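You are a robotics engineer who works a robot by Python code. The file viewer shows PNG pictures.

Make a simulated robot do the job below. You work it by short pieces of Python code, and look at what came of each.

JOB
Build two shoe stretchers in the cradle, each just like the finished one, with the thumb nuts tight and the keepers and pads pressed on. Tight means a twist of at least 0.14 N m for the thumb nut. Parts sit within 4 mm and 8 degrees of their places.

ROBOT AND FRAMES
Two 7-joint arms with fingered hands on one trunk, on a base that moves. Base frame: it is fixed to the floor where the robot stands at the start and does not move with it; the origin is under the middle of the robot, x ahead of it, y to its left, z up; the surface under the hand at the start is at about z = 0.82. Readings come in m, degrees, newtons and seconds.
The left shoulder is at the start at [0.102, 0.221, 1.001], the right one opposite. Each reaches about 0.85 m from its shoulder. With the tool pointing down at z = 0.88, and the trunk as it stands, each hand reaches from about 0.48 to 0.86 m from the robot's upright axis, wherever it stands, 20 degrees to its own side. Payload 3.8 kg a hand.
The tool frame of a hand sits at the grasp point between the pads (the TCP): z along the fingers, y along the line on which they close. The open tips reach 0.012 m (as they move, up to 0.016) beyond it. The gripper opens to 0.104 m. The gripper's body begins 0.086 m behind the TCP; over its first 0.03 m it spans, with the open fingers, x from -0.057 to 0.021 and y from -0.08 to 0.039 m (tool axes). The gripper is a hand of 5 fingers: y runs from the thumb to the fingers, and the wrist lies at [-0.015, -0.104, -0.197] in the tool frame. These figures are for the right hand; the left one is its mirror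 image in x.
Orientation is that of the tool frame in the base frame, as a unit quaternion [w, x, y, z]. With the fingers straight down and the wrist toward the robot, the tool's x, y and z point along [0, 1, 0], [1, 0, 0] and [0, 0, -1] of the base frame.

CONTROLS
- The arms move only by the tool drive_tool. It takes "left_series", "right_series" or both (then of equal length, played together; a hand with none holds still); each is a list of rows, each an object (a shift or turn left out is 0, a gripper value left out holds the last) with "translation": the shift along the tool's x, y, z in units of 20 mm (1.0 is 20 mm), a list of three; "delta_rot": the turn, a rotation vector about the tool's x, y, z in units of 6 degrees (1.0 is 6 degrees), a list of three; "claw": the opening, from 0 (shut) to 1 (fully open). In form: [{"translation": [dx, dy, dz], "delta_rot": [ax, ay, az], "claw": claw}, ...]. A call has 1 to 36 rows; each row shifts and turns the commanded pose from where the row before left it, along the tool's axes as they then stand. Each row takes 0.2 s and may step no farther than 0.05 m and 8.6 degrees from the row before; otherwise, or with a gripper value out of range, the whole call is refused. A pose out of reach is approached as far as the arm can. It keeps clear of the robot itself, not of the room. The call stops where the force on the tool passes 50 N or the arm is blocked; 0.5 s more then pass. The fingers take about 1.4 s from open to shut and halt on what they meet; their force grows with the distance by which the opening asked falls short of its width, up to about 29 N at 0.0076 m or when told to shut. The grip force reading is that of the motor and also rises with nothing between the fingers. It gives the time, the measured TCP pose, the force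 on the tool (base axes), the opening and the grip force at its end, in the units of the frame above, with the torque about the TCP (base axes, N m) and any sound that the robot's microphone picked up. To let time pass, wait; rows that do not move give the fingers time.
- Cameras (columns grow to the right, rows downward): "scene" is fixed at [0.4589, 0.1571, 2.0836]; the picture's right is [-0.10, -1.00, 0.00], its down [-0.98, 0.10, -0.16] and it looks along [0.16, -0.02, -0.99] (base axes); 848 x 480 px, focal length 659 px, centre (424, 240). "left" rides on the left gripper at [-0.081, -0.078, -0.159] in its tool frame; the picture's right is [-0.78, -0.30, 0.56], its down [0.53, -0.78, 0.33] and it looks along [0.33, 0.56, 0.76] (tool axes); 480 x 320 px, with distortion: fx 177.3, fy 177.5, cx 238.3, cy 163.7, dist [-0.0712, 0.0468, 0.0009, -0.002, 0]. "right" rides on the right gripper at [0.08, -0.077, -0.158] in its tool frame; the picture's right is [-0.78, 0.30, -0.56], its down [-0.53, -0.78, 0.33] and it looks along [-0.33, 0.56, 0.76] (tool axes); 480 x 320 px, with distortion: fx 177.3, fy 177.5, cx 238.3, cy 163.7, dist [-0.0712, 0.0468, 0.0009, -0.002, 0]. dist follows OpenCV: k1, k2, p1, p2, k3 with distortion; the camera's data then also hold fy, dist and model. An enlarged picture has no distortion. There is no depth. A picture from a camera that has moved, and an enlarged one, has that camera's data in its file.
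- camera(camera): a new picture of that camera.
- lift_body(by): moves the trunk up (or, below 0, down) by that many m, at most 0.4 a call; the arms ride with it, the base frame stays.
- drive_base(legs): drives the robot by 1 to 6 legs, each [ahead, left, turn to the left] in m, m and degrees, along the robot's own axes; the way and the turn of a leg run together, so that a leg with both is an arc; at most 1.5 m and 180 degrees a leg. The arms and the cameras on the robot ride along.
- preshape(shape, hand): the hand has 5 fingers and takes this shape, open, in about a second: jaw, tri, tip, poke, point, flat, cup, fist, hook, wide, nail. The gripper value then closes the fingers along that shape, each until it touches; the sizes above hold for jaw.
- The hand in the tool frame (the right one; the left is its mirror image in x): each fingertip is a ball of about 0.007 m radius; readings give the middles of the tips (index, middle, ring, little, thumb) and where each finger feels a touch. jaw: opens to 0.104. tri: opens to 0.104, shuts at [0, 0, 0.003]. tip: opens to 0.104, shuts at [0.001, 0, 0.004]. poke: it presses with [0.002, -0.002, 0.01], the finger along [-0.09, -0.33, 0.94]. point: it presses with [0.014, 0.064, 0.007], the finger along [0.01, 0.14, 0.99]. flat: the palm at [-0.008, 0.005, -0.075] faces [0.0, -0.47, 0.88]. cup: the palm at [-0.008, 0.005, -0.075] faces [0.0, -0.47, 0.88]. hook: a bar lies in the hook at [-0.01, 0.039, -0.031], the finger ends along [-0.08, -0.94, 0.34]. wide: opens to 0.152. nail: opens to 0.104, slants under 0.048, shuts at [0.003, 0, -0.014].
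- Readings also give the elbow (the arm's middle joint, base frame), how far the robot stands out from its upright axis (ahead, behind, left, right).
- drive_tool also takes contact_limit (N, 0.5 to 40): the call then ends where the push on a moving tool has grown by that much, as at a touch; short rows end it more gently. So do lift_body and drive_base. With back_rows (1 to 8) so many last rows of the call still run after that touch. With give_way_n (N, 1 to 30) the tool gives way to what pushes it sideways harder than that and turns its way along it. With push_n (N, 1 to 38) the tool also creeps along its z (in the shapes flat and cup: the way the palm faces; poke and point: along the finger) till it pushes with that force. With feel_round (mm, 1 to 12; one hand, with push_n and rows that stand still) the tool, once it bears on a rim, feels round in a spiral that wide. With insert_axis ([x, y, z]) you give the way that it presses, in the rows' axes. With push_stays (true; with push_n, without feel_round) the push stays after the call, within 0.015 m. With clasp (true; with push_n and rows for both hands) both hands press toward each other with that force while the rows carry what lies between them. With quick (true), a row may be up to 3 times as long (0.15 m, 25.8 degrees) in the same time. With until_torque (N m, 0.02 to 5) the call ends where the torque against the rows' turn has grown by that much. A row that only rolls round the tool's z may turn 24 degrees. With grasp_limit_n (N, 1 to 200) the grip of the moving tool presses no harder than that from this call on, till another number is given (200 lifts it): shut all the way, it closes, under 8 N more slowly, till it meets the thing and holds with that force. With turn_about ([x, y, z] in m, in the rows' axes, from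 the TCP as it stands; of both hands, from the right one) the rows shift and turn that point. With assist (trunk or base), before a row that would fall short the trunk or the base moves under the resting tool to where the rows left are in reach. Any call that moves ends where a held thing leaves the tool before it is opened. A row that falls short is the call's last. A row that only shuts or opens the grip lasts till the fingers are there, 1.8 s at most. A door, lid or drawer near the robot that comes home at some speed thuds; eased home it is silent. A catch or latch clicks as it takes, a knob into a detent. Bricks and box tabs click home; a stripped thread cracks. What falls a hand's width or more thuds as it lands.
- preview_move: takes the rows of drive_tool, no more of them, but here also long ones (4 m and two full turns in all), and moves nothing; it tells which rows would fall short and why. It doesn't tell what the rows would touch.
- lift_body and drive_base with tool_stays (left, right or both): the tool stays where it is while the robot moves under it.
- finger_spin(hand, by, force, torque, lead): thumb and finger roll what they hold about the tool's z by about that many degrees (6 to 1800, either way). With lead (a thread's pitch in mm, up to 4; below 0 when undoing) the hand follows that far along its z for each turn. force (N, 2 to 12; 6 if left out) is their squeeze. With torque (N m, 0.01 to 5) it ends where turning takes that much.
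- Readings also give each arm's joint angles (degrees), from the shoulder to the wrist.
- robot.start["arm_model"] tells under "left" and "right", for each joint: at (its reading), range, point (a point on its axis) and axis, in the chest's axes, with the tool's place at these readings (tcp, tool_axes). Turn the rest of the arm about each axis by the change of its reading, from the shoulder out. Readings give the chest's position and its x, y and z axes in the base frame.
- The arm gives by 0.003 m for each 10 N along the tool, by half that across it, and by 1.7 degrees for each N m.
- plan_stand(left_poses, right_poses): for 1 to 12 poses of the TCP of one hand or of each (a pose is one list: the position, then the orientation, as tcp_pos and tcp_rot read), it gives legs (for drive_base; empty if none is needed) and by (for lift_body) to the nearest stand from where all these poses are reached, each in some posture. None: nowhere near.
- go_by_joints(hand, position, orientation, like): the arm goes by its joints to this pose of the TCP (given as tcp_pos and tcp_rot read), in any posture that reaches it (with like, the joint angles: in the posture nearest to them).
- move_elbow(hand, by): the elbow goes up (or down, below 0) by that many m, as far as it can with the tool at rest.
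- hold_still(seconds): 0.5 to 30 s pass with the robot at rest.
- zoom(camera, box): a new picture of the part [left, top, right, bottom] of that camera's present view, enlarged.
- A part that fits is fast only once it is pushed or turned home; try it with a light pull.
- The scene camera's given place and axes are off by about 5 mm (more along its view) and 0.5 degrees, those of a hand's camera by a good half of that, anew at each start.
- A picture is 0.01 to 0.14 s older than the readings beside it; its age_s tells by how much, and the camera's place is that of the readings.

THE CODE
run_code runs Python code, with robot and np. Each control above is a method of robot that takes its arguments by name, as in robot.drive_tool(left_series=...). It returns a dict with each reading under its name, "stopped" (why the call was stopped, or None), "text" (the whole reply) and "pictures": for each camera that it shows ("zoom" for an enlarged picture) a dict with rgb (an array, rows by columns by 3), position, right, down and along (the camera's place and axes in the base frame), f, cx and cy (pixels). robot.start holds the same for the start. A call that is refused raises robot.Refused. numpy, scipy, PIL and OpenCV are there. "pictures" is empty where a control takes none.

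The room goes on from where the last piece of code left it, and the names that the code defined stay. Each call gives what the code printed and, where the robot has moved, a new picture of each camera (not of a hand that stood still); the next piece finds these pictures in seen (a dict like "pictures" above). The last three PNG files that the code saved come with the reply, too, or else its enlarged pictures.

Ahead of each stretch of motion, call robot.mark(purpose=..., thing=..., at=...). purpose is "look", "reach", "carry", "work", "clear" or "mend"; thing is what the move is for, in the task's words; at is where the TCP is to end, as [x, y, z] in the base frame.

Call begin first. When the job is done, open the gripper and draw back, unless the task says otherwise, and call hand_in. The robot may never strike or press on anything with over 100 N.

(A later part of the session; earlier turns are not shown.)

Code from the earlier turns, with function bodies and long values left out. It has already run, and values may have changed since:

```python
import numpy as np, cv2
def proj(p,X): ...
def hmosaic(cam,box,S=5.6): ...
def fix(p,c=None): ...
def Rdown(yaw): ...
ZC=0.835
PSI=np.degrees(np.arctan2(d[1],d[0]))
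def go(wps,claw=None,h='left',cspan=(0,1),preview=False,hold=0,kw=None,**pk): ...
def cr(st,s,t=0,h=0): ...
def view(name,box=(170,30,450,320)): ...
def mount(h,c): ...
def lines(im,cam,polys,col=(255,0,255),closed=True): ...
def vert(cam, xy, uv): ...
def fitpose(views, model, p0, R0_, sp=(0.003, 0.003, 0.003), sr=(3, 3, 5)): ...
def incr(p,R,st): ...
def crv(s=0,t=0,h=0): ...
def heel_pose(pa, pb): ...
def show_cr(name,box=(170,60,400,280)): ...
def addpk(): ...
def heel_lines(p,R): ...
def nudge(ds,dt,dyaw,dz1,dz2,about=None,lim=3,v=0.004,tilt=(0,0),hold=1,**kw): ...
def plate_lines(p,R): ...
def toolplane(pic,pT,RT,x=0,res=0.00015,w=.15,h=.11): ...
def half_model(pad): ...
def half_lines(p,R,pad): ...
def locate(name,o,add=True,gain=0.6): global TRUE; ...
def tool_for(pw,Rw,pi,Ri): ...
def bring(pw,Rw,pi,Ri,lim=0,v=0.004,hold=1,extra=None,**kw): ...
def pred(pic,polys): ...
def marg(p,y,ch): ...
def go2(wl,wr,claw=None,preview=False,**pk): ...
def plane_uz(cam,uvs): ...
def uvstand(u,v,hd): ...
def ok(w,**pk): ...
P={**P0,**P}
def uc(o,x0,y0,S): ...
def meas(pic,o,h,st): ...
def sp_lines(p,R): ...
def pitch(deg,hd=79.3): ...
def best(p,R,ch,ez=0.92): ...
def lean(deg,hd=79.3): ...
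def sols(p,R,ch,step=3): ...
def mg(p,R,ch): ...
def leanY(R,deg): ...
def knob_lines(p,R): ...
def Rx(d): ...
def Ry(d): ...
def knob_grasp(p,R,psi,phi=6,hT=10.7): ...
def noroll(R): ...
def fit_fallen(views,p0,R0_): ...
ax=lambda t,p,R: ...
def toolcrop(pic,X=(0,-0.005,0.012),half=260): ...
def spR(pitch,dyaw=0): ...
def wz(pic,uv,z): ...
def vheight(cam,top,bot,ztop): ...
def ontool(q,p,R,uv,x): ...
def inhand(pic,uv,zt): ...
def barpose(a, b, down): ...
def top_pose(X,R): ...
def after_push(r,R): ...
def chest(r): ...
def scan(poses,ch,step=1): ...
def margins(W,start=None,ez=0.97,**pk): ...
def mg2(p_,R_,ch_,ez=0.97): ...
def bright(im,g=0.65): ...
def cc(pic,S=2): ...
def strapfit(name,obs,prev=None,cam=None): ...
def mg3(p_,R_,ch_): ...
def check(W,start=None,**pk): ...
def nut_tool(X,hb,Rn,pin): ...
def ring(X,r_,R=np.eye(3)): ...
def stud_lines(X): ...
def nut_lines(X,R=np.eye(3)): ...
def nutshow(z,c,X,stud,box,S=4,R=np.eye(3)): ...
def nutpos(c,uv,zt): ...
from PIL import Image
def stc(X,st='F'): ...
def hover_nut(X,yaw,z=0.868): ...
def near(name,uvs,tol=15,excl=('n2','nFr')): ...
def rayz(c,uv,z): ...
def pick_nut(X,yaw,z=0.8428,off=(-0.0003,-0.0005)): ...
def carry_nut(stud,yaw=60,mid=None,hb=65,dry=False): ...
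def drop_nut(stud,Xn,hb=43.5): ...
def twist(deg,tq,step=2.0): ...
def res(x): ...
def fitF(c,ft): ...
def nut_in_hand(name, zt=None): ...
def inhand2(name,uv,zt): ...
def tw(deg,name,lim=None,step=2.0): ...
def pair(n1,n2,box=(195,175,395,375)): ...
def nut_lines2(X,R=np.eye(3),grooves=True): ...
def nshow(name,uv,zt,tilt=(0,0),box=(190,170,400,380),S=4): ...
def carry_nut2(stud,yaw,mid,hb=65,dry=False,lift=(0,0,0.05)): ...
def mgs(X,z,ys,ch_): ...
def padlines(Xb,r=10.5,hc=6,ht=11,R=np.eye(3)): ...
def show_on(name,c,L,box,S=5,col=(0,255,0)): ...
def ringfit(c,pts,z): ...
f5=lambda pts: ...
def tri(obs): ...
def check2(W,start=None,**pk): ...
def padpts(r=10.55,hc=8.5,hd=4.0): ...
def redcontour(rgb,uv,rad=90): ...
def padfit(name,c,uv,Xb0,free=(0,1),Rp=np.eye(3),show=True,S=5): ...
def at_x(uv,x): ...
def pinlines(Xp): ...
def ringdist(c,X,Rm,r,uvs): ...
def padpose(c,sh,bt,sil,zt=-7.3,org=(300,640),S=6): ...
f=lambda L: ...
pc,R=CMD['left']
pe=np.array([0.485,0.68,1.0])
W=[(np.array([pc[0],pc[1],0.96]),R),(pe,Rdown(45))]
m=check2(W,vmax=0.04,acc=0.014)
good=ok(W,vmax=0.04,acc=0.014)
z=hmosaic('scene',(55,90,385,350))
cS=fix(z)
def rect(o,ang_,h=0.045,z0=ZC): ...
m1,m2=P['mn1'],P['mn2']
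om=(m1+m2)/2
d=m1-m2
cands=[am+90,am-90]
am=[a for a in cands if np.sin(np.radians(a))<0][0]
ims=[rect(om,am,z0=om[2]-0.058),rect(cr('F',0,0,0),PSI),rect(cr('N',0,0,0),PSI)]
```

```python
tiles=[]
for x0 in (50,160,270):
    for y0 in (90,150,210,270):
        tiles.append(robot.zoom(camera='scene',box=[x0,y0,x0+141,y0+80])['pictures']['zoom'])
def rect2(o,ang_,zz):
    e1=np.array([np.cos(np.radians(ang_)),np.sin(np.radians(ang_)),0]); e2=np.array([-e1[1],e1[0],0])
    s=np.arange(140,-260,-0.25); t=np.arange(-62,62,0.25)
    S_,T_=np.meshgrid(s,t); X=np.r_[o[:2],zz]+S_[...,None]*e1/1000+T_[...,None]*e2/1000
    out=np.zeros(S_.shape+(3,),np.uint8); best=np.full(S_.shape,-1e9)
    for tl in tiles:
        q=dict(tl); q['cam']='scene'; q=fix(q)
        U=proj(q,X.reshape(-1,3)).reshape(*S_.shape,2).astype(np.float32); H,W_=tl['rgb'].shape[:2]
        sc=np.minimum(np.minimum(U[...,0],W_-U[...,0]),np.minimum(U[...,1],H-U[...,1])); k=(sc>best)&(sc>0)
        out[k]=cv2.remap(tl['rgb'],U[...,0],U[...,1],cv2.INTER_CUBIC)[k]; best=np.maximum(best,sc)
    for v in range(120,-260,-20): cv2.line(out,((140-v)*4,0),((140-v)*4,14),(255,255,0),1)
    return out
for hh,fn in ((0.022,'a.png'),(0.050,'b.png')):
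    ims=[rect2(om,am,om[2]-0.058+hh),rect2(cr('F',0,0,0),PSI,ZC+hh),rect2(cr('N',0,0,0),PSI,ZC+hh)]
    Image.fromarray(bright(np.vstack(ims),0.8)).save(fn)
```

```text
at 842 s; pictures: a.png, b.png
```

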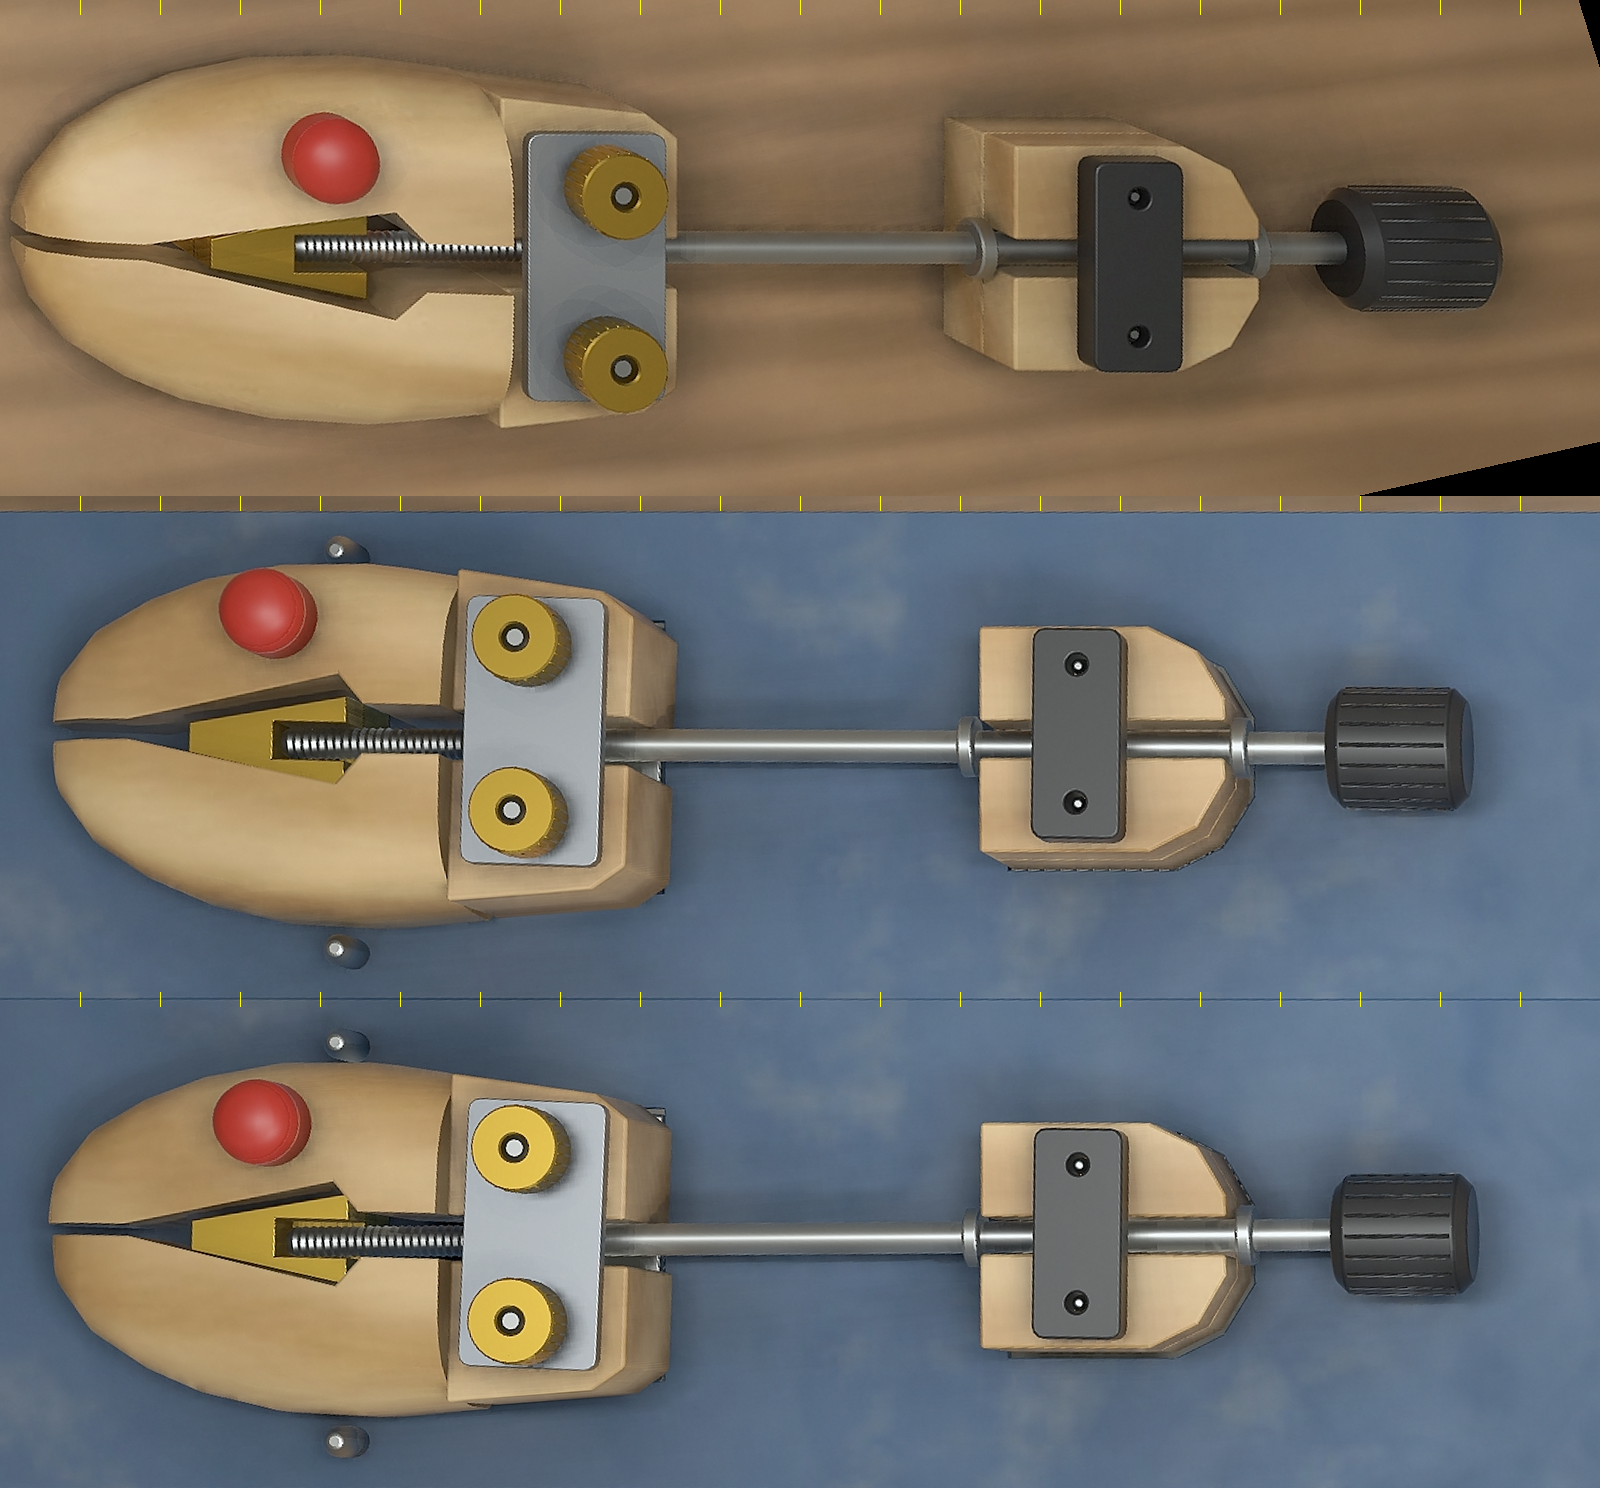

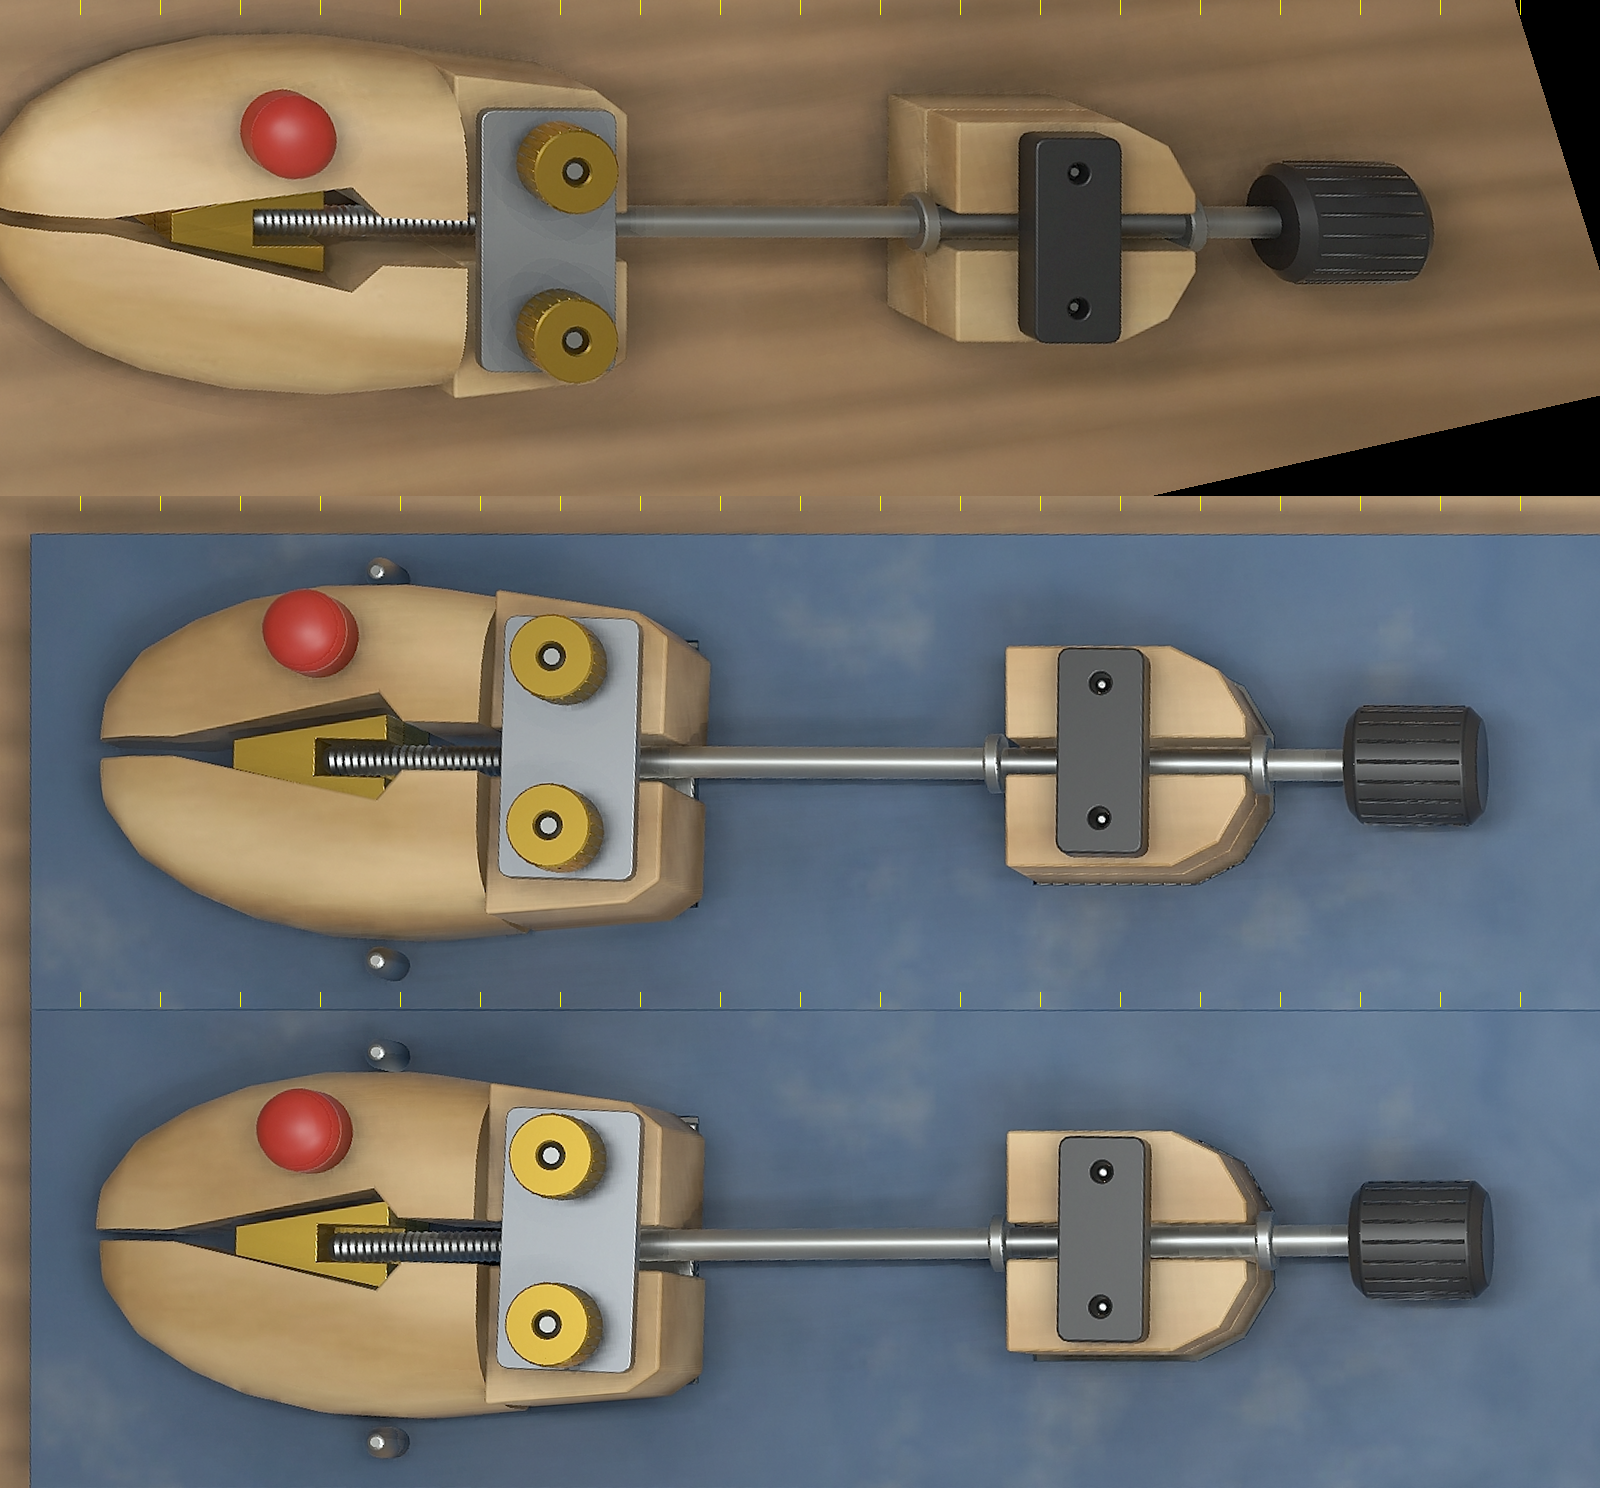

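Request:
hand_in()

```text
Handed in.
```

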